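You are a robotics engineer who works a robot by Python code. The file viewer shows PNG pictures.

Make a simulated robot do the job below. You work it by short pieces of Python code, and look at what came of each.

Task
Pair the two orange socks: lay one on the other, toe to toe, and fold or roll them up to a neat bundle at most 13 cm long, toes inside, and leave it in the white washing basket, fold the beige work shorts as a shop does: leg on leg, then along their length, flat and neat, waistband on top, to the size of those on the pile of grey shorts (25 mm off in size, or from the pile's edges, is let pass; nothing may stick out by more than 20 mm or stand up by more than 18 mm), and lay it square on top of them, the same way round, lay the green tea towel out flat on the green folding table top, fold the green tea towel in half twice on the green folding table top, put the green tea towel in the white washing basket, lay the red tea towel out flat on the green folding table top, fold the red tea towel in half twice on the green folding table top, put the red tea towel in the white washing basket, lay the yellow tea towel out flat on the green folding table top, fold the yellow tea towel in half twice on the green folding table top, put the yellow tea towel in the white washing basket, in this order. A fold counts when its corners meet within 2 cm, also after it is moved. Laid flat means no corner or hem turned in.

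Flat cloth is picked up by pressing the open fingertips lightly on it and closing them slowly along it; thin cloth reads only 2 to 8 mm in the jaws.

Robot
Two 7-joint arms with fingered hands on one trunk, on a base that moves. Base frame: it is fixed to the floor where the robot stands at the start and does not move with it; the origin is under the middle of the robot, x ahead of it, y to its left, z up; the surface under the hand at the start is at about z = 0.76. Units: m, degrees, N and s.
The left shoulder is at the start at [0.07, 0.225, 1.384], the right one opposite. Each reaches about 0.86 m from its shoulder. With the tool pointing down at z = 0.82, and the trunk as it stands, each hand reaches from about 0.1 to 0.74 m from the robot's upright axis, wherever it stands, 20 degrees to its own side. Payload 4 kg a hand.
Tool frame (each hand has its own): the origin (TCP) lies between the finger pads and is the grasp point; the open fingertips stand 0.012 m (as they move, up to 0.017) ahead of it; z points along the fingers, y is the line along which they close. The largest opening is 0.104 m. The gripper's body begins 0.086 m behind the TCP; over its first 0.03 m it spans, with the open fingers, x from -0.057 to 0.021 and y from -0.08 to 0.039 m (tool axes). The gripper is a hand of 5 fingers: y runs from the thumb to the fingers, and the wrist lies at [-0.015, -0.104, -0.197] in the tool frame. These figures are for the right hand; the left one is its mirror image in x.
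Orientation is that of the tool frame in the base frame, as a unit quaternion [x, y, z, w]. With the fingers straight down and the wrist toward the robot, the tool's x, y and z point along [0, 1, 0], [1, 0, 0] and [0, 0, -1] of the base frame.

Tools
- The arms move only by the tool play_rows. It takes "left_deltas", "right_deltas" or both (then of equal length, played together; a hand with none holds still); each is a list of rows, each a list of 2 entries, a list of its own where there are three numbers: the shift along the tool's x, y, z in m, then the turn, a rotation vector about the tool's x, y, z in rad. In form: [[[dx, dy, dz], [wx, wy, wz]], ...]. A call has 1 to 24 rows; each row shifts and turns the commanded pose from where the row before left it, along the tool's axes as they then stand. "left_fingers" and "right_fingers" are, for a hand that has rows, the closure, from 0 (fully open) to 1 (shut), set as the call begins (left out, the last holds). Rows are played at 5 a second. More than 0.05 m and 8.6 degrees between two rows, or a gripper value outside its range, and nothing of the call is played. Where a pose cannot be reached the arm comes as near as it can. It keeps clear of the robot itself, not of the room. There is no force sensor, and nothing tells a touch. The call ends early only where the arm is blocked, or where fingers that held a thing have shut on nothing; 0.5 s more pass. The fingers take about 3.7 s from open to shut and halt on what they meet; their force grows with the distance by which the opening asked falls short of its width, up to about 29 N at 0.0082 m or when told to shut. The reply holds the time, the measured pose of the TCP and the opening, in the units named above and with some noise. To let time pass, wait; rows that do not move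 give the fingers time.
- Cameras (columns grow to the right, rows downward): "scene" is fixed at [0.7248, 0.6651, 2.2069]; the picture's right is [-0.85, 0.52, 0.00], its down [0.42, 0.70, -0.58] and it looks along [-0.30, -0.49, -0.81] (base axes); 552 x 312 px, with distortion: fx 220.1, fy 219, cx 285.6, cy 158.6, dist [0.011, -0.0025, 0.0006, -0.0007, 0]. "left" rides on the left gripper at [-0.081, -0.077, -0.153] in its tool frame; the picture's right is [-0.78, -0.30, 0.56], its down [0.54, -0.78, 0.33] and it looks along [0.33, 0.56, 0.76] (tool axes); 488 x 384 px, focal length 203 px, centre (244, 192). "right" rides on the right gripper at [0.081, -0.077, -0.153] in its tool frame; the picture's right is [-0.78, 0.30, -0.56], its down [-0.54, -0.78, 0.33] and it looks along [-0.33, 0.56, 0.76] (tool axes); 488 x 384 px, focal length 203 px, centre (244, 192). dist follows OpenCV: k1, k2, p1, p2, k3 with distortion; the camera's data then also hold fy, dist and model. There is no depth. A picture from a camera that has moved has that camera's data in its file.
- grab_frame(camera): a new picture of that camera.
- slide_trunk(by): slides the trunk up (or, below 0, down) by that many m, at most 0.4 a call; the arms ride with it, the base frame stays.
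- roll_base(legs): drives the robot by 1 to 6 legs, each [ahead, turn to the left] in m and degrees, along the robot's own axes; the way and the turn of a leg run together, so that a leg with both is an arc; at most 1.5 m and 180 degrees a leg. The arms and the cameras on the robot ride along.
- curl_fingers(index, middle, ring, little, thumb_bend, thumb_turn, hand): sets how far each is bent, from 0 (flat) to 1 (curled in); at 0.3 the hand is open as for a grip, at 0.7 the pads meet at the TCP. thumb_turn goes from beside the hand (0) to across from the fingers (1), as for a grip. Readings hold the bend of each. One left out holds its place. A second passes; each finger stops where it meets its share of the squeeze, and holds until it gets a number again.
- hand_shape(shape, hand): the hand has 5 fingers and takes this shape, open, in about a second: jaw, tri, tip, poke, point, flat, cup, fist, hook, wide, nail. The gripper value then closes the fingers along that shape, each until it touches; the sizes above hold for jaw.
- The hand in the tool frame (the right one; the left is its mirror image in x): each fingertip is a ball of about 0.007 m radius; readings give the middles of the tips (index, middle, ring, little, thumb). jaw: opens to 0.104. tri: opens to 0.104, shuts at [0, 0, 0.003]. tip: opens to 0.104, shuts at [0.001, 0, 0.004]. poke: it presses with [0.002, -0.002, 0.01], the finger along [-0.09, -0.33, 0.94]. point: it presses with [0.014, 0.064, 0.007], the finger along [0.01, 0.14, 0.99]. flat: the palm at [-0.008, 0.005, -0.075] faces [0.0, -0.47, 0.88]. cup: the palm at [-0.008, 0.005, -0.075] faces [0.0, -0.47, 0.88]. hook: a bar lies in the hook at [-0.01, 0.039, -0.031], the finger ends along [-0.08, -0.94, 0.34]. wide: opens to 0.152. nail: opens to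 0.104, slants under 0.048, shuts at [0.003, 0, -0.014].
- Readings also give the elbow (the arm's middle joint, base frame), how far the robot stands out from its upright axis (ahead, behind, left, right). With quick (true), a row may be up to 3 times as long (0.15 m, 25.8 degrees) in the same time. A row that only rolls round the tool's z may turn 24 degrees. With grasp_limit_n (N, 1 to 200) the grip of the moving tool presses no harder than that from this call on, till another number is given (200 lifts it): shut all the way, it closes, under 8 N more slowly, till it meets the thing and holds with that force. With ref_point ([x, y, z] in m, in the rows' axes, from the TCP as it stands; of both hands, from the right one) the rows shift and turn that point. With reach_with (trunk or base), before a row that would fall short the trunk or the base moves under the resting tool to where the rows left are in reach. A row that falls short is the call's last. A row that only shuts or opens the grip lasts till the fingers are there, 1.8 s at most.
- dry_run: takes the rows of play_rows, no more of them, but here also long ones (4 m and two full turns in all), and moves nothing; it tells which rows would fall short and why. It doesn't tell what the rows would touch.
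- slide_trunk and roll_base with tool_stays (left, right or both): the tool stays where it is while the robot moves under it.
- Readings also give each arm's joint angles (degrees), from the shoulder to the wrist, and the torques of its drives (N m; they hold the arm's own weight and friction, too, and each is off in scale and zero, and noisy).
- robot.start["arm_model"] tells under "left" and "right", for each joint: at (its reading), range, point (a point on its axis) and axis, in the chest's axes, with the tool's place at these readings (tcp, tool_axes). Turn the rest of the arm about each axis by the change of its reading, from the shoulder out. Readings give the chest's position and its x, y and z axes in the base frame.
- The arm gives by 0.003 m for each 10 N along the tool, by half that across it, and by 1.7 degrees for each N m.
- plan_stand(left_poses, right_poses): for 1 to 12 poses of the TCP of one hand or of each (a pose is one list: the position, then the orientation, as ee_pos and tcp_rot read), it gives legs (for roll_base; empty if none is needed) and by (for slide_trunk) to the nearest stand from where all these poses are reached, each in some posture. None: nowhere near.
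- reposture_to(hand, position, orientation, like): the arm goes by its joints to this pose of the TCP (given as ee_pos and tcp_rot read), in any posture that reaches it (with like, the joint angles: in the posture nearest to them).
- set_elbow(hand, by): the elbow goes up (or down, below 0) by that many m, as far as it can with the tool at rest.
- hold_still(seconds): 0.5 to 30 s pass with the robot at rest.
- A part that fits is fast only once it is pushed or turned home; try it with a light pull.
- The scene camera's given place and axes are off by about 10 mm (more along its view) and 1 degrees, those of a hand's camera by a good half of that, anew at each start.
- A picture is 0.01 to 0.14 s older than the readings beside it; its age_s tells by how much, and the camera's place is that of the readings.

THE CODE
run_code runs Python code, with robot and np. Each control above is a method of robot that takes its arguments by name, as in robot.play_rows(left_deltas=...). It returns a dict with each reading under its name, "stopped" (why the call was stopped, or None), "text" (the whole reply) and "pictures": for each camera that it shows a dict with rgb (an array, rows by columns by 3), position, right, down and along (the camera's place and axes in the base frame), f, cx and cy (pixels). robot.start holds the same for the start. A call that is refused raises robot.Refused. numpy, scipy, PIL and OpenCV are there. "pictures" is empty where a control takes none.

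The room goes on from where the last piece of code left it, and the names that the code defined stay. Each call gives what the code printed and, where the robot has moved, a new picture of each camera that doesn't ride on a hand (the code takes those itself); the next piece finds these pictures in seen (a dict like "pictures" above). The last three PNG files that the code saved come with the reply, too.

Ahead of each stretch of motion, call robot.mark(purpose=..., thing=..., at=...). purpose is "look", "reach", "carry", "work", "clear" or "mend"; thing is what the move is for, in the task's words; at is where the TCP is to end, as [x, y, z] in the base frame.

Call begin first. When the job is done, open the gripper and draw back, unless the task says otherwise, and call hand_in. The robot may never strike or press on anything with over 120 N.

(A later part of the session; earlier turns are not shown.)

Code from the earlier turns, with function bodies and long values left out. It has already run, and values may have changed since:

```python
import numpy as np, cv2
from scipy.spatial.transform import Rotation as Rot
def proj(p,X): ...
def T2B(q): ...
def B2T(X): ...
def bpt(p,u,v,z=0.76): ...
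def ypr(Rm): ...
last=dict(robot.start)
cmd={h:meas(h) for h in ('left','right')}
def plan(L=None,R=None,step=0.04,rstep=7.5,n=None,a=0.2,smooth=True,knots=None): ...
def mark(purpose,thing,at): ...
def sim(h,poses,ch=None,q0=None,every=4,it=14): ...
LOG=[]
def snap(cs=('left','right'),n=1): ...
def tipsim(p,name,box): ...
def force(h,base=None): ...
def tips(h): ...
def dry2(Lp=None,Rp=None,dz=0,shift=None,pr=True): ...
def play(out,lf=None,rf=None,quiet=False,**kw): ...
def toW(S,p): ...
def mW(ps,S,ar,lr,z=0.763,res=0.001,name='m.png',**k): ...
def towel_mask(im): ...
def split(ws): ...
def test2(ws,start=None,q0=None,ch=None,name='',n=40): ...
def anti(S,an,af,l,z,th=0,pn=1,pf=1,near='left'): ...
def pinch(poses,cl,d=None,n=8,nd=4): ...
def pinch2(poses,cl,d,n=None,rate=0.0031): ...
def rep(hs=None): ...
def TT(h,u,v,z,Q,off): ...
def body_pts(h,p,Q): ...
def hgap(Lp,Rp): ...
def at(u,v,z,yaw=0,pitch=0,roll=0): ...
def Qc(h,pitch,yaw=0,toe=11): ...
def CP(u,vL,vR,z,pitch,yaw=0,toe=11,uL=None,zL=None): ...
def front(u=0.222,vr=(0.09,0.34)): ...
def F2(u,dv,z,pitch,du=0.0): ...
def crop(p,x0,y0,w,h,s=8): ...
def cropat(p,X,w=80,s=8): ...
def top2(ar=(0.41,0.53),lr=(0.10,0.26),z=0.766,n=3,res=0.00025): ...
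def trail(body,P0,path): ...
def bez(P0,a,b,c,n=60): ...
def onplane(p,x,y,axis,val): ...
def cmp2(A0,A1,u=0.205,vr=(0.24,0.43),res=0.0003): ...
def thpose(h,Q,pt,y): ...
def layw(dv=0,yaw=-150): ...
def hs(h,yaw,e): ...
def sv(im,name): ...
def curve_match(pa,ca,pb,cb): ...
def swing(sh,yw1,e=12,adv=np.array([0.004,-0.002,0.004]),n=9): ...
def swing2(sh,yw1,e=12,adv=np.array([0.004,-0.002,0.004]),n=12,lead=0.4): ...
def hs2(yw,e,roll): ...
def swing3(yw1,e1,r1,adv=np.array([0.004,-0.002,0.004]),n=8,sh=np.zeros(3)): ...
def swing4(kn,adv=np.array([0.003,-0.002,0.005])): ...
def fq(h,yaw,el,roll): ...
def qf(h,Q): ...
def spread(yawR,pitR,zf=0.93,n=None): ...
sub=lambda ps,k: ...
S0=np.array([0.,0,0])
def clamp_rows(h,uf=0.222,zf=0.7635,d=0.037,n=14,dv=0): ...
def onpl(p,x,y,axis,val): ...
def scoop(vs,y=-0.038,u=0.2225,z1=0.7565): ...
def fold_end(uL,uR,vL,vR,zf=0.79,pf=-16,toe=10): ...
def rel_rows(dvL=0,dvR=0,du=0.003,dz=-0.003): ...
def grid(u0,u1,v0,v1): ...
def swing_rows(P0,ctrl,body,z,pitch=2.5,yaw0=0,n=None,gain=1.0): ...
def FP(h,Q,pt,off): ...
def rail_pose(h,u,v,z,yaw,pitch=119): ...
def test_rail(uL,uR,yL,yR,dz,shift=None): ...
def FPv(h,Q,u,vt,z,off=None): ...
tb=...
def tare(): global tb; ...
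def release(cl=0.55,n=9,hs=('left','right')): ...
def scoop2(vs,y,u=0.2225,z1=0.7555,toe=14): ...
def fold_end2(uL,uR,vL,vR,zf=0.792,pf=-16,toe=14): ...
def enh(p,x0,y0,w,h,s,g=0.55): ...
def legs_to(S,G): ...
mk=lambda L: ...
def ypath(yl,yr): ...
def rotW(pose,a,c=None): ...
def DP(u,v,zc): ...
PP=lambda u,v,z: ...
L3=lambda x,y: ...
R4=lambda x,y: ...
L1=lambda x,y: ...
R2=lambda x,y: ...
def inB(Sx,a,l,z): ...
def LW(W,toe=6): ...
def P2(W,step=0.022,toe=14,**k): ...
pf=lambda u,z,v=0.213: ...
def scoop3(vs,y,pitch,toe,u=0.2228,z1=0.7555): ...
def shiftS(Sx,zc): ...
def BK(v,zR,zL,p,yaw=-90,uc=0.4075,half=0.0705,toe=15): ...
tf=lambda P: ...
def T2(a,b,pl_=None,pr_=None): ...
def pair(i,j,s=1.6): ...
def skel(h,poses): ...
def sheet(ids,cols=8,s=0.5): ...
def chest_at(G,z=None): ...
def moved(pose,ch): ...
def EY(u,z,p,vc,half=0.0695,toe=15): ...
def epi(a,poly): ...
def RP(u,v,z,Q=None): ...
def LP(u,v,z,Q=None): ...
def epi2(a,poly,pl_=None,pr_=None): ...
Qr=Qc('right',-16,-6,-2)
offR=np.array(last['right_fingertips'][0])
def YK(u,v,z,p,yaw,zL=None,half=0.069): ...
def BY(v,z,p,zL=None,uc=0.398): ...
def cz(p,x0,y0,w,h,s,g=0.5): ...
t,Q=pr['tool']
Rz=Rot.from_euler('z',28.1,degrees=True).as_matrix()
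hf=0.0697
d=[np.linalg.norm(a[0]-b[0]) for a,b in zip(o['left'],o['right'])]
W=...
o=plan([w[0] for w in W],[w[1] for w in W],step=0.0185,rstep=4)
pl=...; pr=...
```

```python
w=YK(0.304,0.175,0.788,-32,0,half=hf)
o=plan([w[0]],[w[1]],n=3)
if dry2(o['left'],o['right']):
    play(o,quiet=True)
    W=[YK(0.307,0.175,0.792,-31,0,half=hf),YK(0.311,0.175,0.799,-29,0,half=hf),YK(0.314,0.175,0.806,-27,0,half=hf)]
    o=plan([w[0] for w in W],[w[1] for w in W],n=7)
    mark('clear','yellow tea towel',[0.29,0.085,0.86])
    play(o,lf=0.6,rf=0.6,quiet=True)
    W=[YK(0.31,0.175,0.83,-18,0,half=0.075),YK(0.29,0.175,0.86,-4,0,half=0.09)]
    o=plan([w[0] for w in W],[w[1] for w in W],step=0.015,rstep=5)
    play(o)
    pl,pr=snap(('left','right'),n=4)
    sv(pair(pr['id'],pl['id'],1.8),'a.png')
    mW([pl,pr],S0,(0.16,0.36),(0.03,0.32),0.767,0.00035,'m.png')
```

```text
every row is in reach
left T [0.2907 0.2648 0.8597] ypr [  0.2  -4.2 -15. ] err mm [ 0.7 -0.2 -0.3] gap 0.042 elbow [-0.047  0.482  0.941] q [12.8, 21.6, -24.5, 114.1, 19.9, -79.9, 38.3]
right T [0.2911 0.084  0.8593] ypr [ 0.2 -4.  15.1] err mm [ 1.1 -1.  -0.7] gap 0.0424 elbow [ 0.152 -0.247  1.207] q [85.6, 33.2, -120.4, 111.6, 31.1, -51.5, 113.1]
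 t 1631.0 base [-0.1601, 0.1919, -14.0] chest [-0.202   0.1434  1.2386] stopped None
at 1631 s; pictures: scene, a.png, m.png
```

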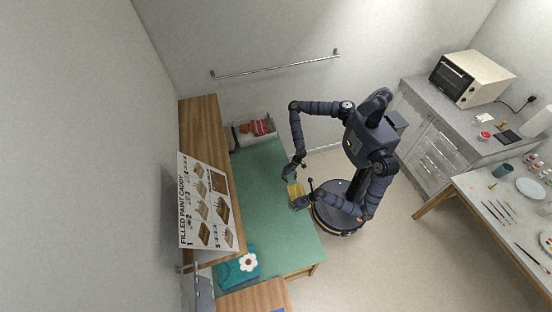

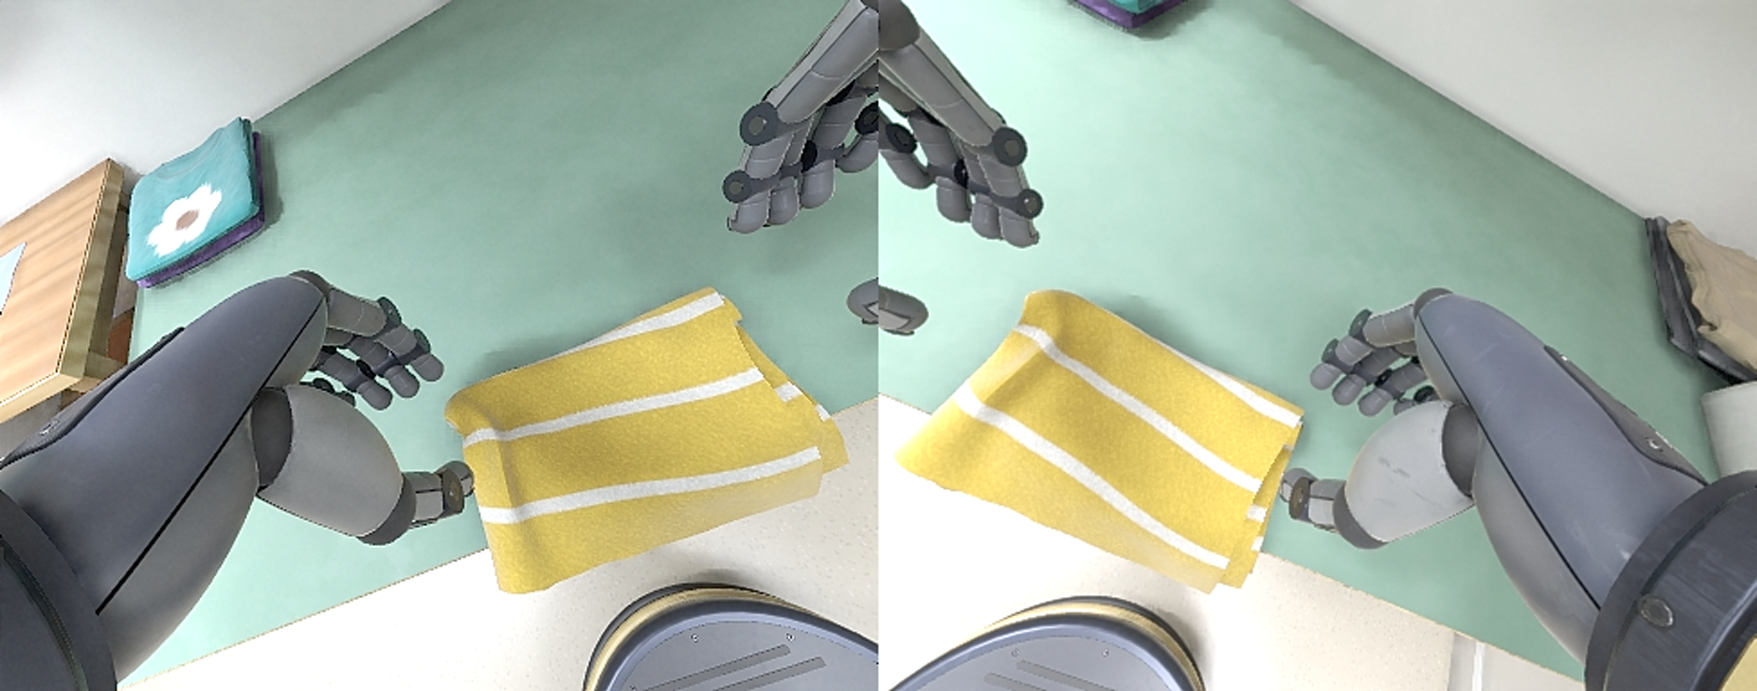

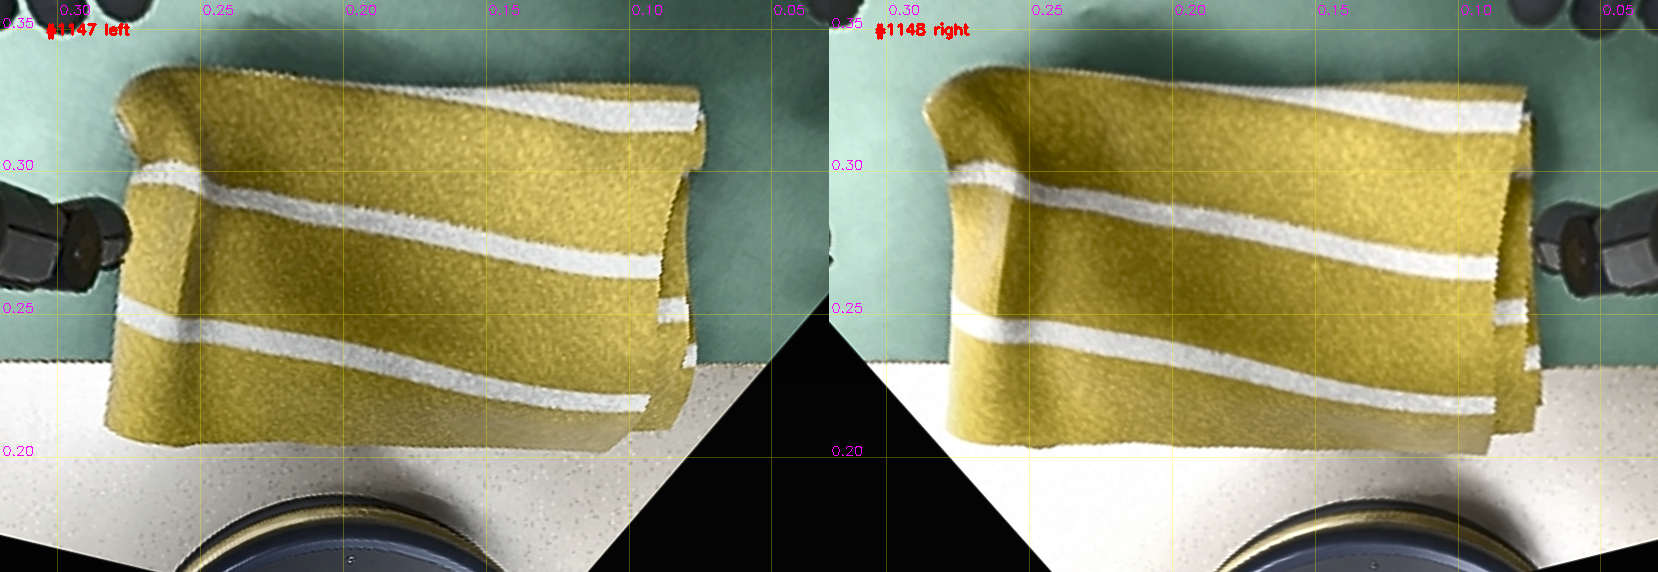

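```python
pl,pr=snap(('left','right'),n=10)
sv(np.hstack([cz(pl,380,150,100,135,7,0.8),cz(pr,165,210,100,135,7,0.8)]),'a.png')
mW([pl,pr],S0,(0.18,0.35),(0.05,0.16),0.767,0.00017,'m.png')
print(B2T(pl['position']),B2T(pr['position']))
```

```text
[0.2323 0.2245 1.0227] [0.2308 0.1248 1.0332]
at 1631 s; pictures: a.png, m.png
```

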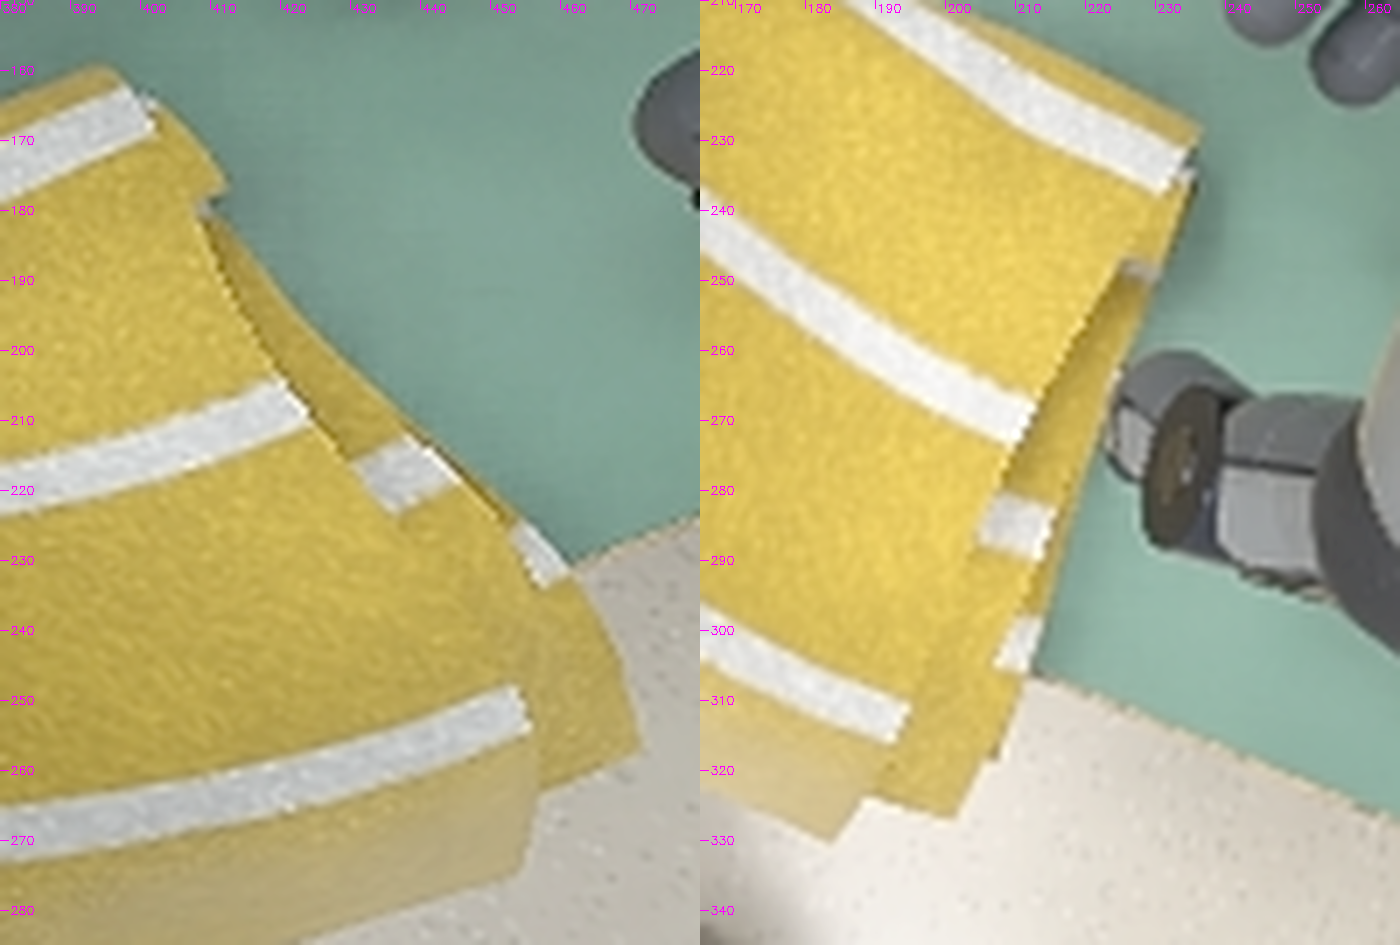

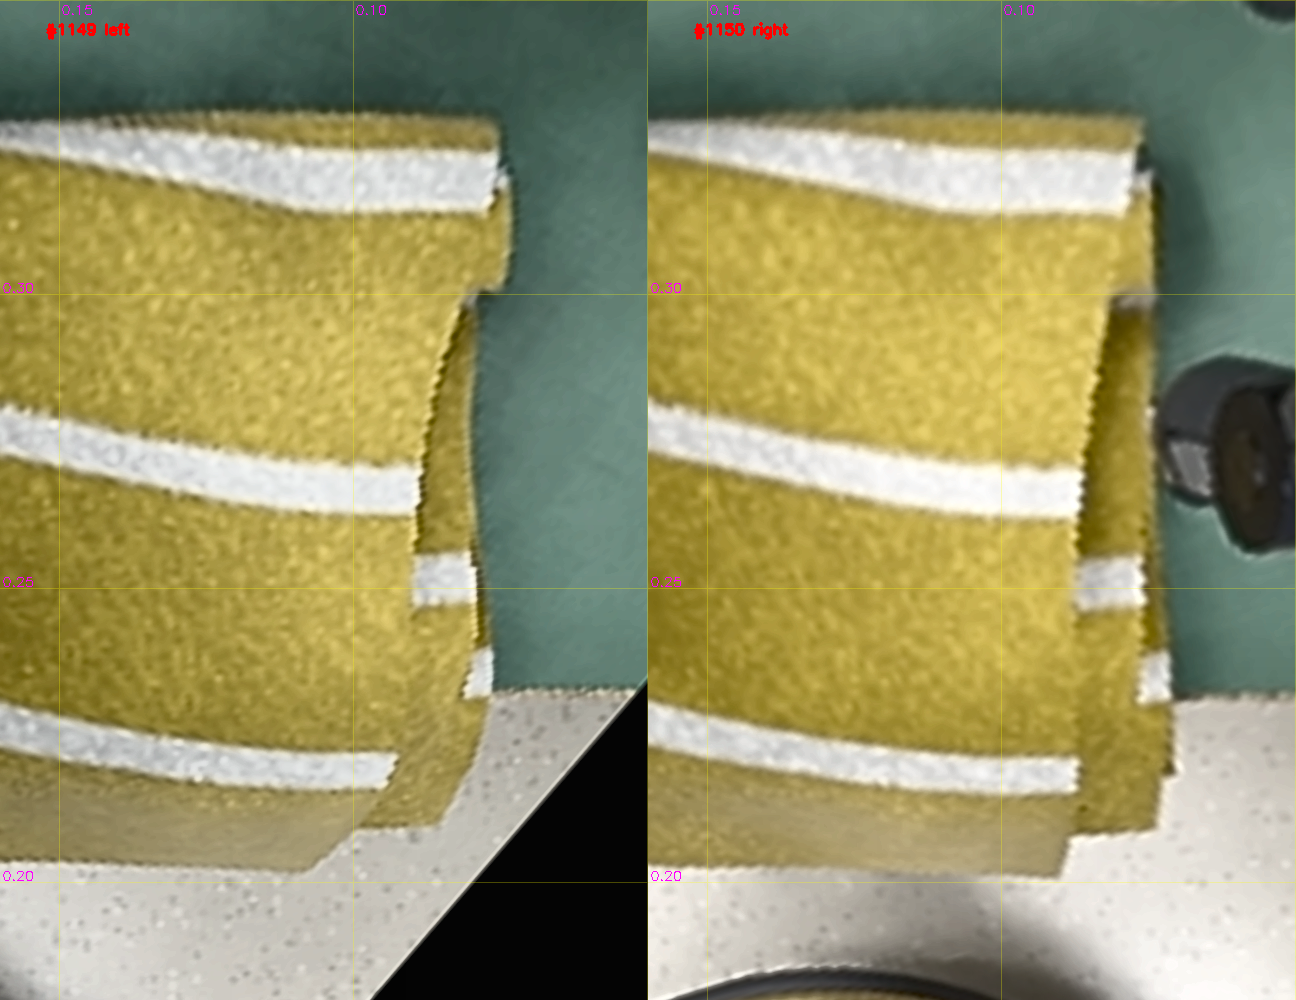

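```python
for i in (1091,1093,1099,1101,1103,1104,1108):
    p=LOG[i]; t,Q=p['tool']; print(i,(t+p['tips']@Q.T)[[0,1,4]].round(4).tolist(), p['tips'][0])
print(offR,ypr(Qr)); print(np.array(last['right_fingertips']))
for nm,l,r in [('apexR',(395,159.5),(236.5,228.5)),('L4c',(400.5,165.5),(232.5,234.3)),('ruck',(412.5,176.5),(231,247.5)),('L4s2',(422,206.5),(211.3,270.5)),('L3s',(442,215.5),(214.8,286.5)),('L2s',(458,227.5),(212.7,302.3)),('L4s1',(454.8,251),(193.8,313.3)),('L4tip',(454,274.5),(183.8,330.3)),('L2tip',(471.5,257.3),(201.3,327)),('edge',(462,230.7),(212,306))]:
    print(nm,*T2(l,r))
```

```text
1091 [[0.3344, 0.0998, 0.7824], [0.3345, 0.0826, 0.7817], [0.2809, 0.0979, 0.7987]] [0.0062 0.0268 0.0041]
1093 [[0.3263, 0.0988, 0.7714], [0.3255, 0.0818, 0.7705], [0.2718, 0.0971, 0.7873]] [0.0061 0.0277 0.0036]
1099 [[0.3355, 0.103, 0.7822], [0.3349, 0.0862, 0.7808], [0.2816, 0.1025, 0.7978]] [0.0058 0.0271 0.003 ]
1101 [[0.3249, 0.102, 0.7698], [0.3231, 0.0855, 0.7697], [0.2704, 0.1012, 0.7862]] [0.0059 0.0278 0.0037]
1103 [[0.3336, 0.1047, 0.777], [0.3318, 0.0882, 0.7769], [0.2792, 0.104, 0.7936]] [0.0059 0.0278 0.0037]
1104 [[0.3016, 0.0981, 0.7716], [0.301, 0.0815, 0.7722], [0.2485, 0.0973, 0.7889]] [0.0059 0.0268 0.0047]
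1108 [[0.3088, 0.0994, 0.7711], [0.3068, 0.0823, 0.7712], [0.2542, 0.0981, 0.7875]] [0.0065 0.0279 0.0037]
[0.0058 0.0271 0.003 ] [ -6. -16.  -2.]
[[ 0.0057  0.0278  0.0032]
 [-0.0101  0.028   0.0043]
 [-0.0272  0.0283 -0.0007]
 [-0.042   0.0302 -0.0116]
 [-0.0002 -0.0299  0.0028]]
apexR [0.3286 0.0766 0.7683] [0.0002 0.0002]
L4c [0.317  0.0798 0.7736] [0.0001 0.0001]
ruck [0.3019 0.074  0.766 ] [0.0004 0.0004]
L4s2 [0.2676 0.0864 0.7622] [0.0006 0.0006]
L3s [0.2525 0.0739 0.7563] [0.0003 0.0003]
L2s [0.2361 0.0689 0.754 ] [0.0006 0.0006]
L4s1 [0.2179 0.0848 0.7499] [0.0003 0.0003]
L4tip [0.1953 0.0833 0.7129] [0.0004 0.0004]
L2tip [0.2066 0.0672 0.7325] [0.0001 0.0001]
edge [0.2321 0.0681 0.7539] [0.0006 0.0006]
at 1631 s; pictures: none, as the robot has not moved
```

```python
Qr=Qc('right',-16,0,-2); offR=np.array([0.0058,0.0275,0.0035])
W=[RP(0.27,0.079,0.815,Qc('right',-12,0,4)),RP(0.256,0.080,0.779)]
o=plan(None,W,step=0.018,rstep=5)
if dry2(None,o['right']):
    mark('mend','yellow tea towel',W[-1][0])
    play(o)
    pl,pr=snap(('left','right'),n=4); print(tips('right').round(4))
    tipsim(pr,'a.png',(170,180,290,300)); tipsim(pl,'b.png',(380,150,488,280))
```

```text
every row is in reach
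right T [0.2304 0.0732 0.7896] ypr [ -0.1 -16.1  -2.1] err mm [-0.2 -1.2 -0.5] gap 0.0424 elbow [ 0.178 -0.185  1.192] q [83.4, 21.0, -126.7, 105.6, 46.5, -60.1, 105.1]
 t 1633.1 base [-0.1601, 0.1919, -14.0] chest [-0.2023  0.1434  1.24  ] stopped None
[[0.2561 0.0787 0.7786]
 [0.2562 0.0629 0.778 ]
 [0.258  0.046  0.7833]
 [0.2629 0.0316 0.7938]
 [0.2009 0.0729 0.7952]]
at 1633 s; pictures: scene, a.png, b.png
```

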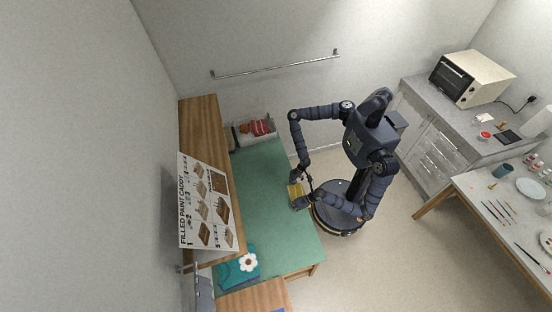

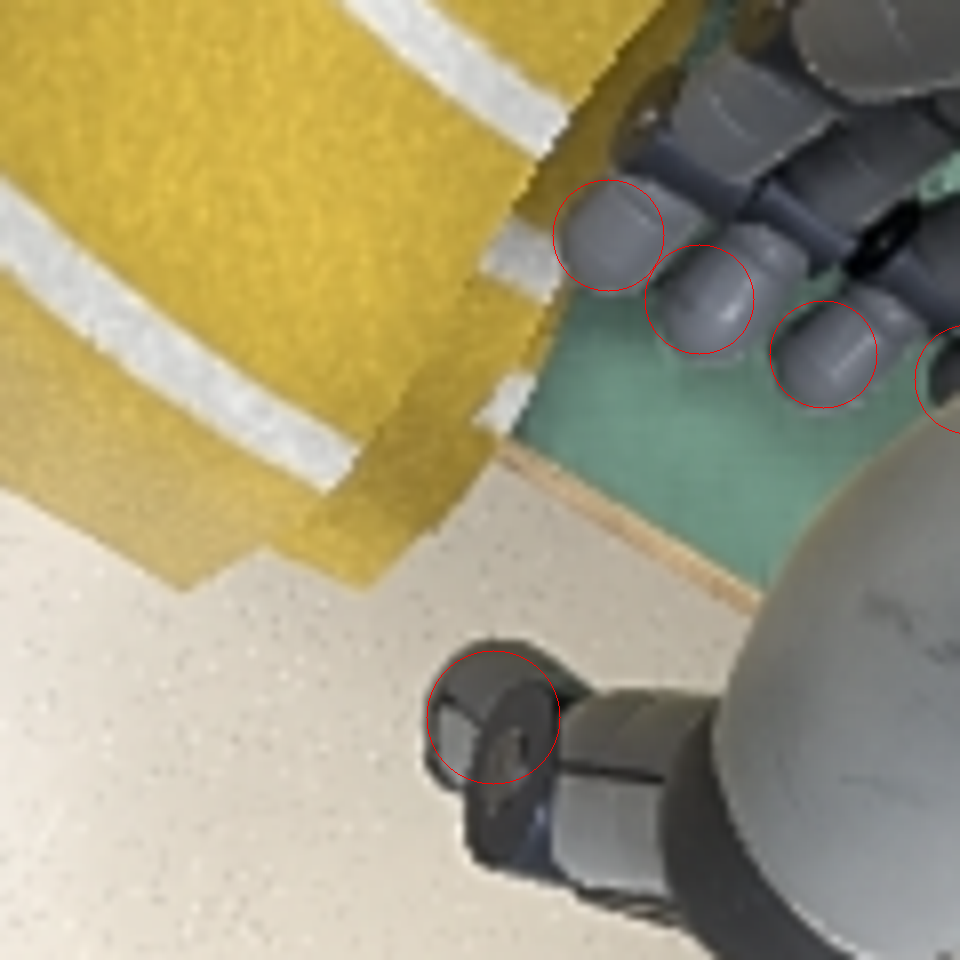

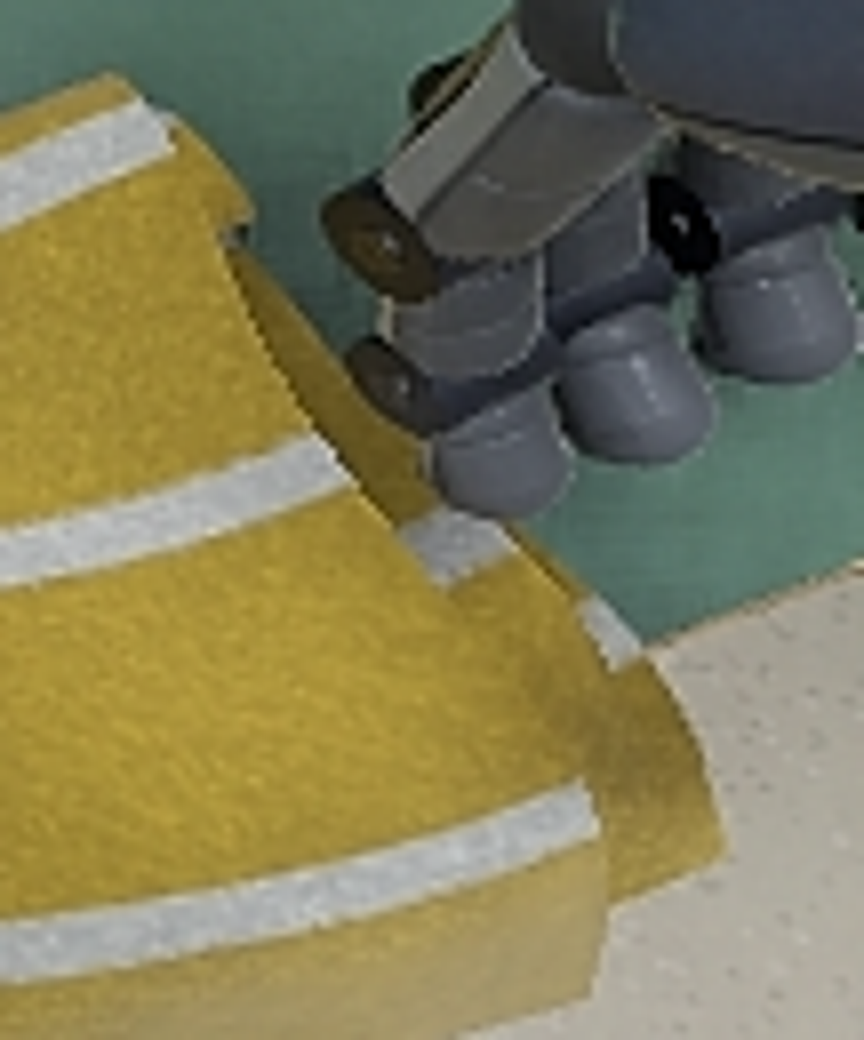

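```python
a=bpt(pr,239.75,214.75,0.7658); b=bpt(pr,232.1,210.4,0.7685); c=bpt(pr,233,235,0.7615); print(a,b,c)
vS=float(np.clip((a[1]+b[1])/2-0.0005,0.078,0.084)); print(vS)
tare()
o=plan(None,[RP(0.2555,vS+0.001,0.7705)],n=3); play(o,quiet=True)
print(tips('right')[:2].round(4),force('right',tb['right']).round(1))
o=plan(None,[RP(0.240,vS,0.7703)],n=6); play(o,quiet=True)
print(tips('right')[:2].round(4),force('right',tb['right']).round(1))
pl,pr=snap(('left','right'),n=6)
mW([pl,pr],S0,(0.18,0.35),(0.05,0.16),0.767,0.00017,'m.png')
```

```text
[0.2514 0.0762 0.7658] [0.25   0.0872 0.7685] [0.2307 0.0704 0.7615]
0.08117923434533982
[[0.256  0.0804 0.7705]
 [0.2567 0.0649 0.7705]] [-2.8 -0.6  1. ]
[[0.2418 0.0801 0.7717]
 [0.2418 0.0642 0.7706]] [-3.9 -1.1  0.6]
at 1636 s; pictures: scene, m.png
```

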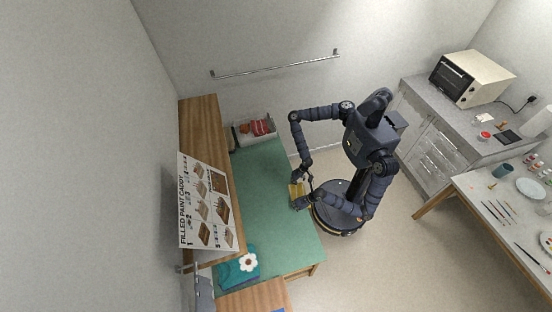

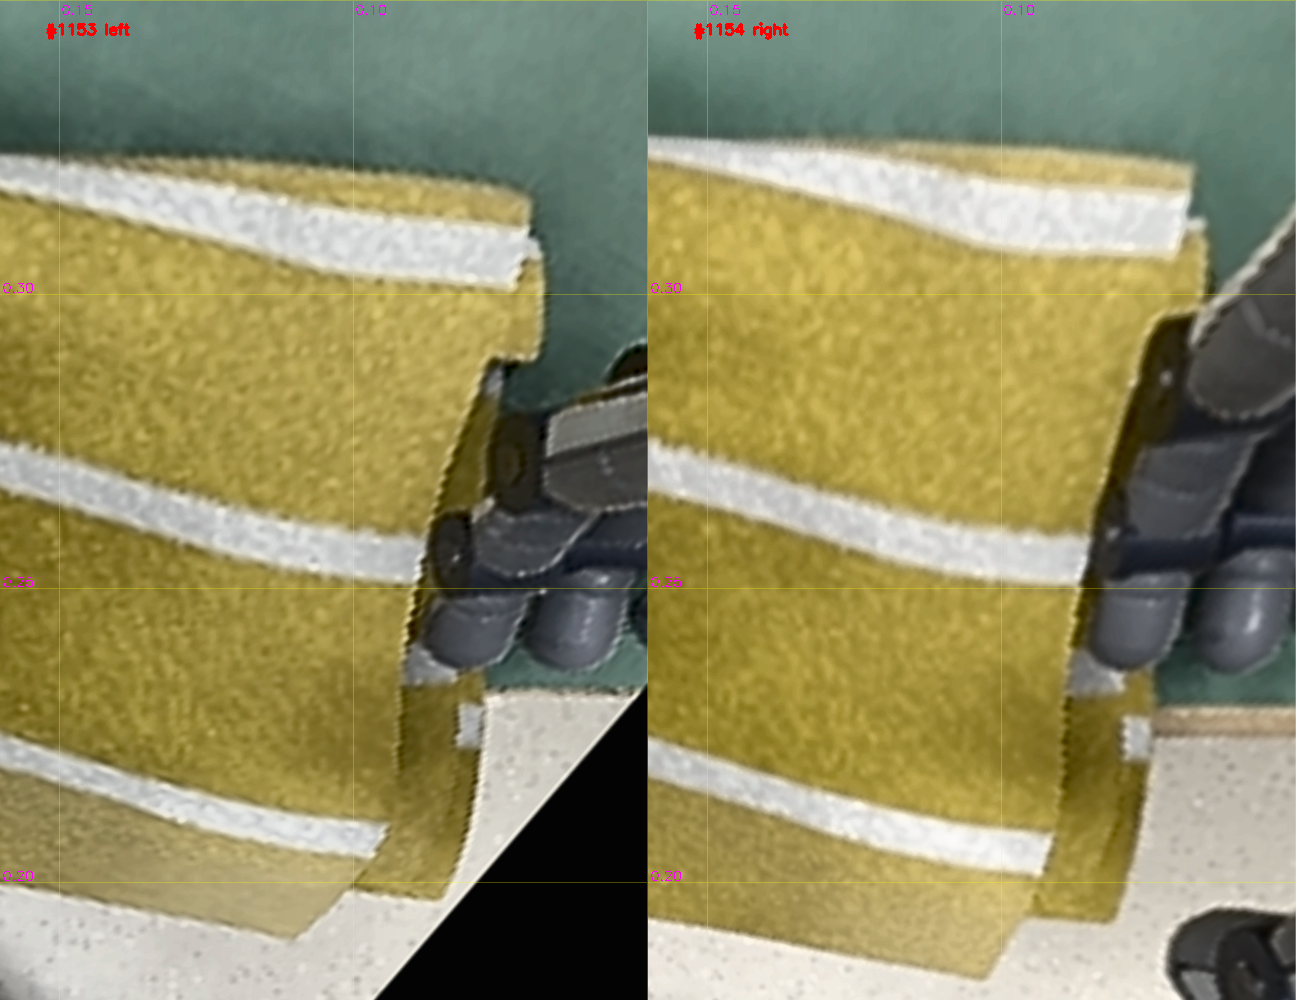

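```python
W=[RP(0.240,0.084,0.783),RP(0.238,0.108,0.784),RP(0.238,0.116,0.7722)]
o=plan(None,W,step=0.008)
tare()
if dry2(None,o['right']):
    play(o,quiet=True); print(tips('right')[:3].round(4),force('right',tb['right']).round(1))
    o=plan(None,[RP(0.254,0.110,0.7720)],n=6); play(o,quiet=True)
    print(tips('right')[:3].round(4),force('right',tb['right']).round(1))
    pl,pr=snap(('left','right'),n=6)
    mW([pl,pr],S0,(0.18,0.35),(0.05,0.18),0.767,0.00017,'m.png')
```

```text
every row is in reach
[[0.2381 0.1148 0.7714]
 [0.2386 0.0986 0.7716]
 [0.2404 0.0817 0.7769]] [0.7 0.8 1.8]
[[0.2529 0.1085 0.7709]
 [0.2548 0.093  0.7716]
 [0.2561 0.0759 0.7766]] [2.9 0.3 2. ]
at 1640 s; pictures: scene, m.png
```

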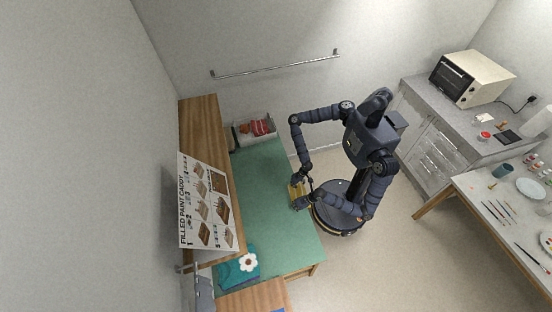

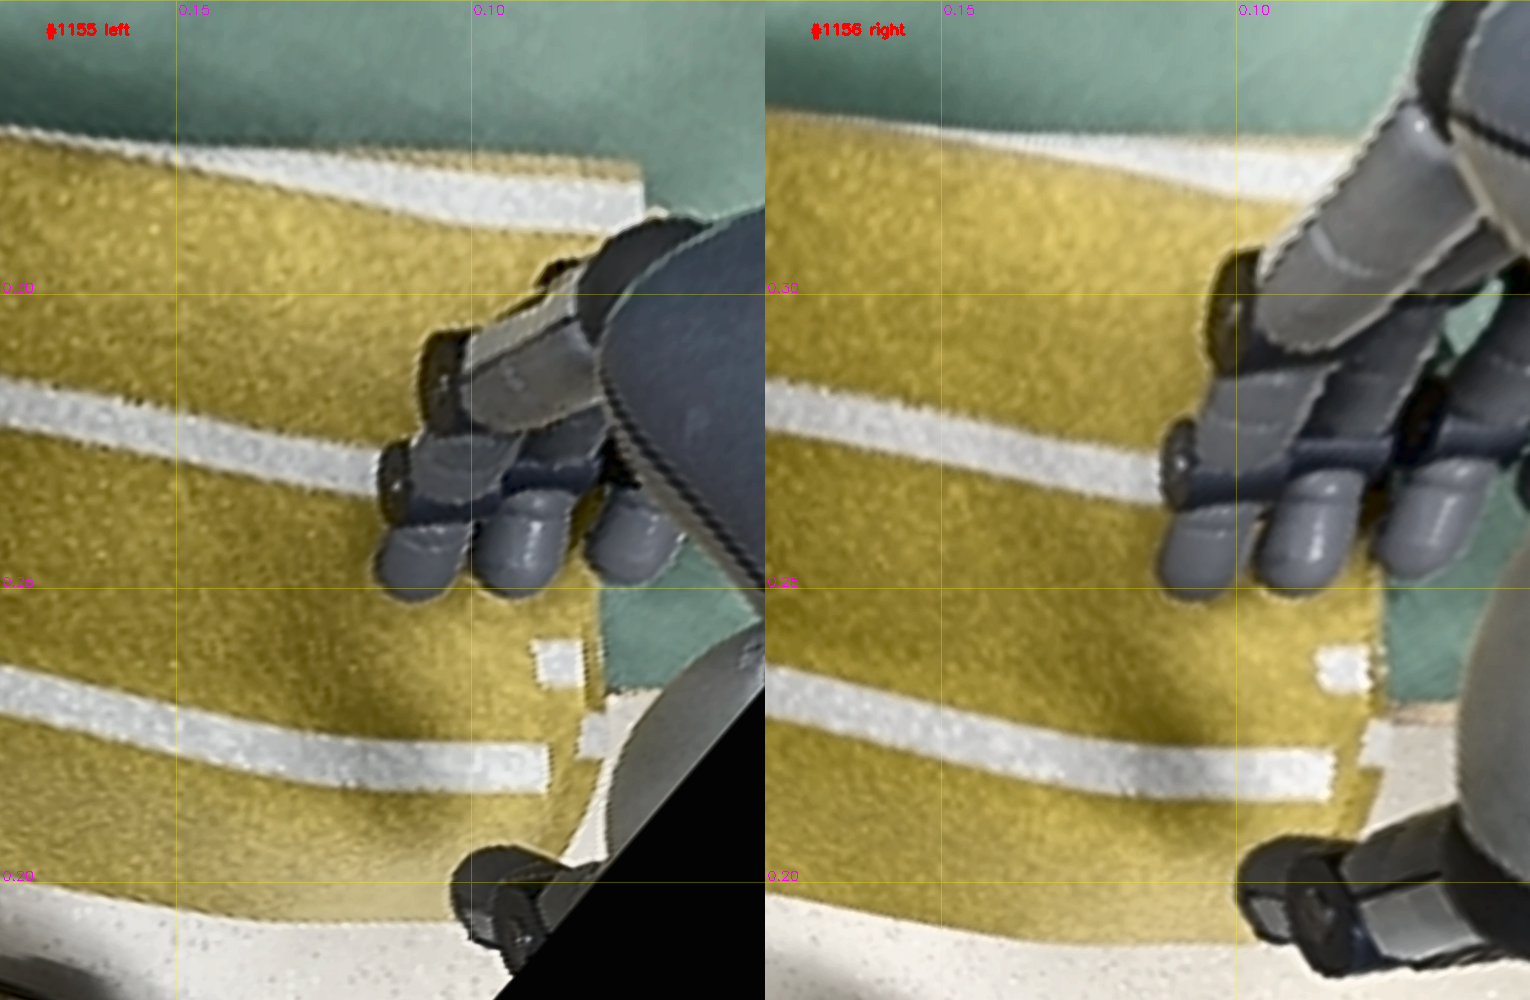

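```python
o=plan(None,[RP(0.2665,0.1025,0.7722)],n=5); play(o,quiet=True)
print(tips('right')[:3].round(4),force('right',tb['right']).round(1))
pl,pr=snap(('left','right'),n=6)
mW([pl,pr],S0,(0.18,0.35),(0.05,0.18),0.767,0.00017,'m.png')
sv(pair(pr['id'],pl['id'],1.8),'a.png')
```

```text
[[0.2664 0.1018 0.7713]
 [0.2663 0.0831 0.772 ]
 [0.2685 0.0684 0.777 ]] [ 4.1  0.4 -0.1]
at 1641 s; pictures: scene, m.png, a.png
```

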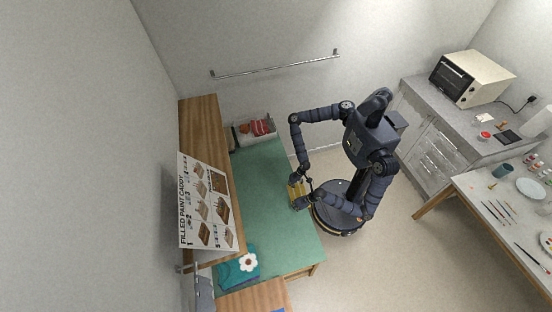

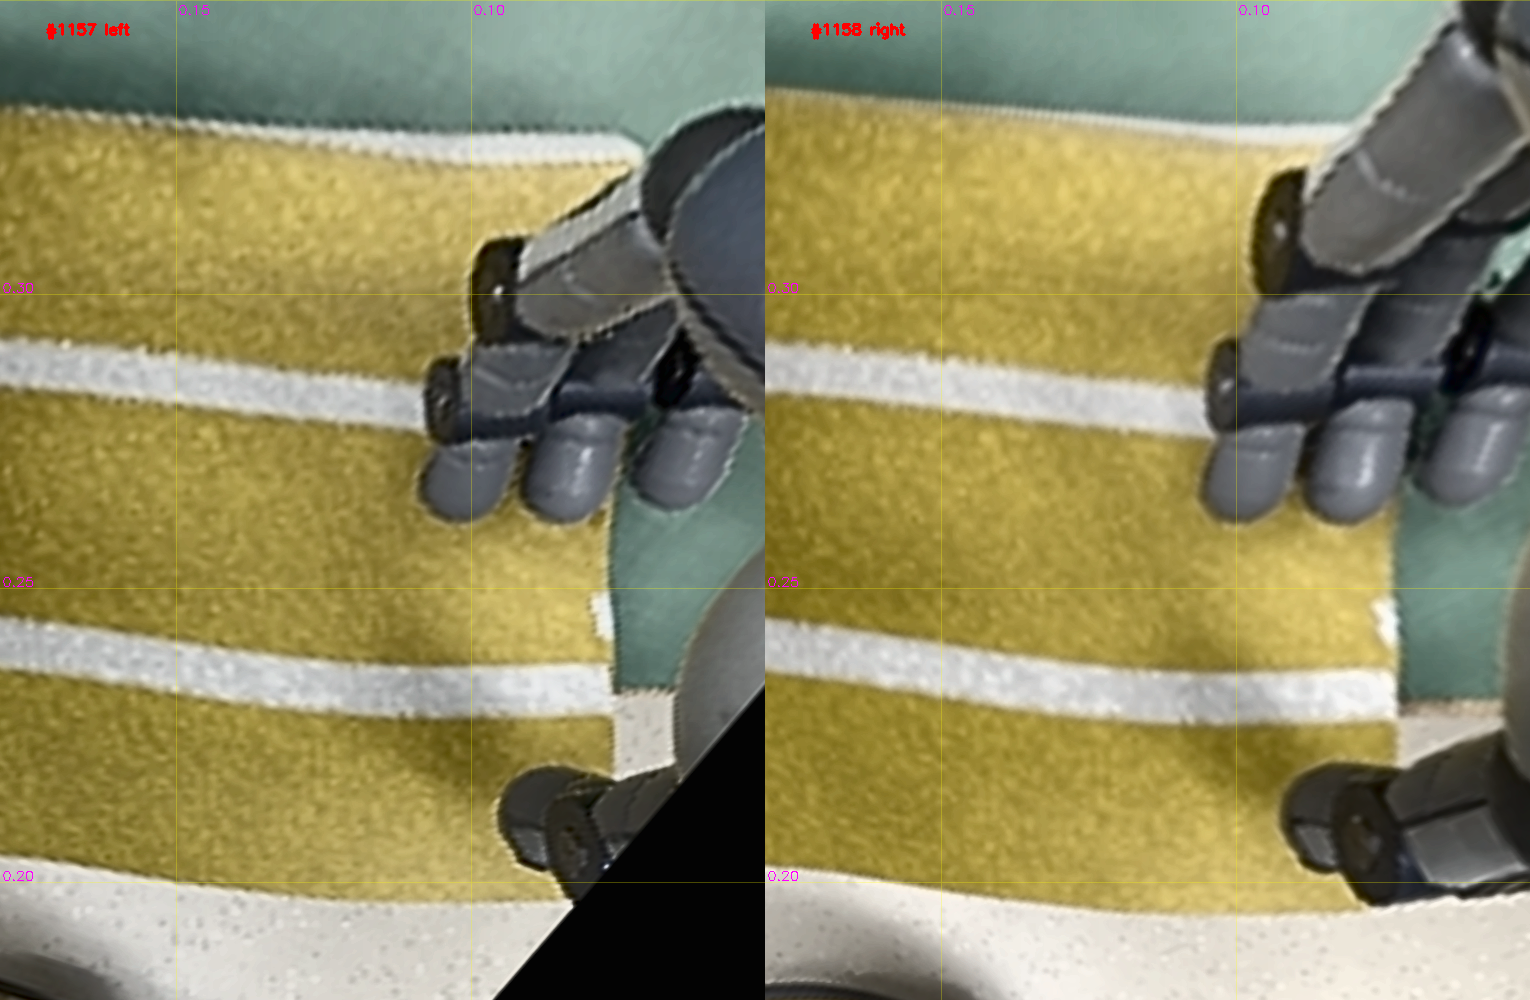

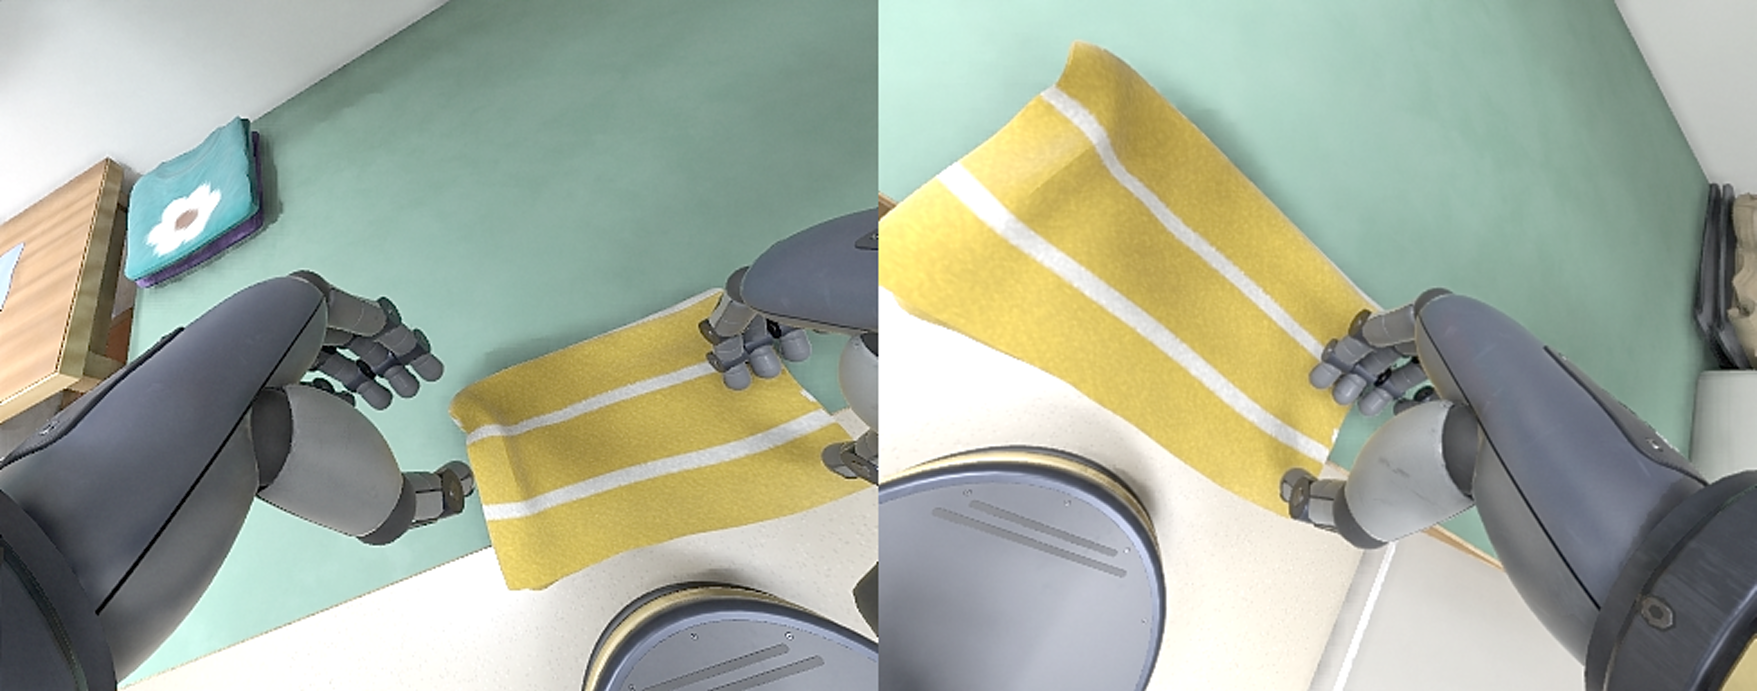

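```python
W=[RP(0.2665,0.1015,0.785),(np.array([0.245,0.04,0.815]),Qc('right',0,5,15)),(np.array([0.235,-0.045,0.80]),Qc('right',15,10,32))]
o=plan(None,W,step=0.02,rstep=5)
if dry2(None,o['right']):
    play(o)
    pl,pr=snap(('left','right'),n=8); print(B2T(pr['position']))
    sv(pair(pr['id'],pl['id'],1.8),'a.png')
    x,y=proj(pr,T2B([0.25,0.076,0.765])); print(x,y)
    sv(cz(pr,max(0,int(x)-65),int(y)-65,130,130,8,0.8),'b.png')
    mW([pl,pr],S0,(0.18,0.35),(0.05,0.18),0.767,0.00017,'m.png')
```

```text
every row is in reach
right T [ 0.2352 -0.0453  0.7993] ypr [10.1 14.9 32.1] err mm [ 0.2 -0.3 -0.7] gap 0.0428 elbow [-0.04  -0.374  1.117] q [36.9, 65.9, -88.1, 107.1, -60.6, -13.6, 155.1]
 t 1644.7 base [-0.1601, 0.1919, -14.0] chest [-0.2024  0.1433  1.2392] stopped None
[ 0.1243 -0.0759  0.9489]
156.49371344185914 201.94765224306767
at 1645 s; pictures: scene, a.png, b.png, m.png
```

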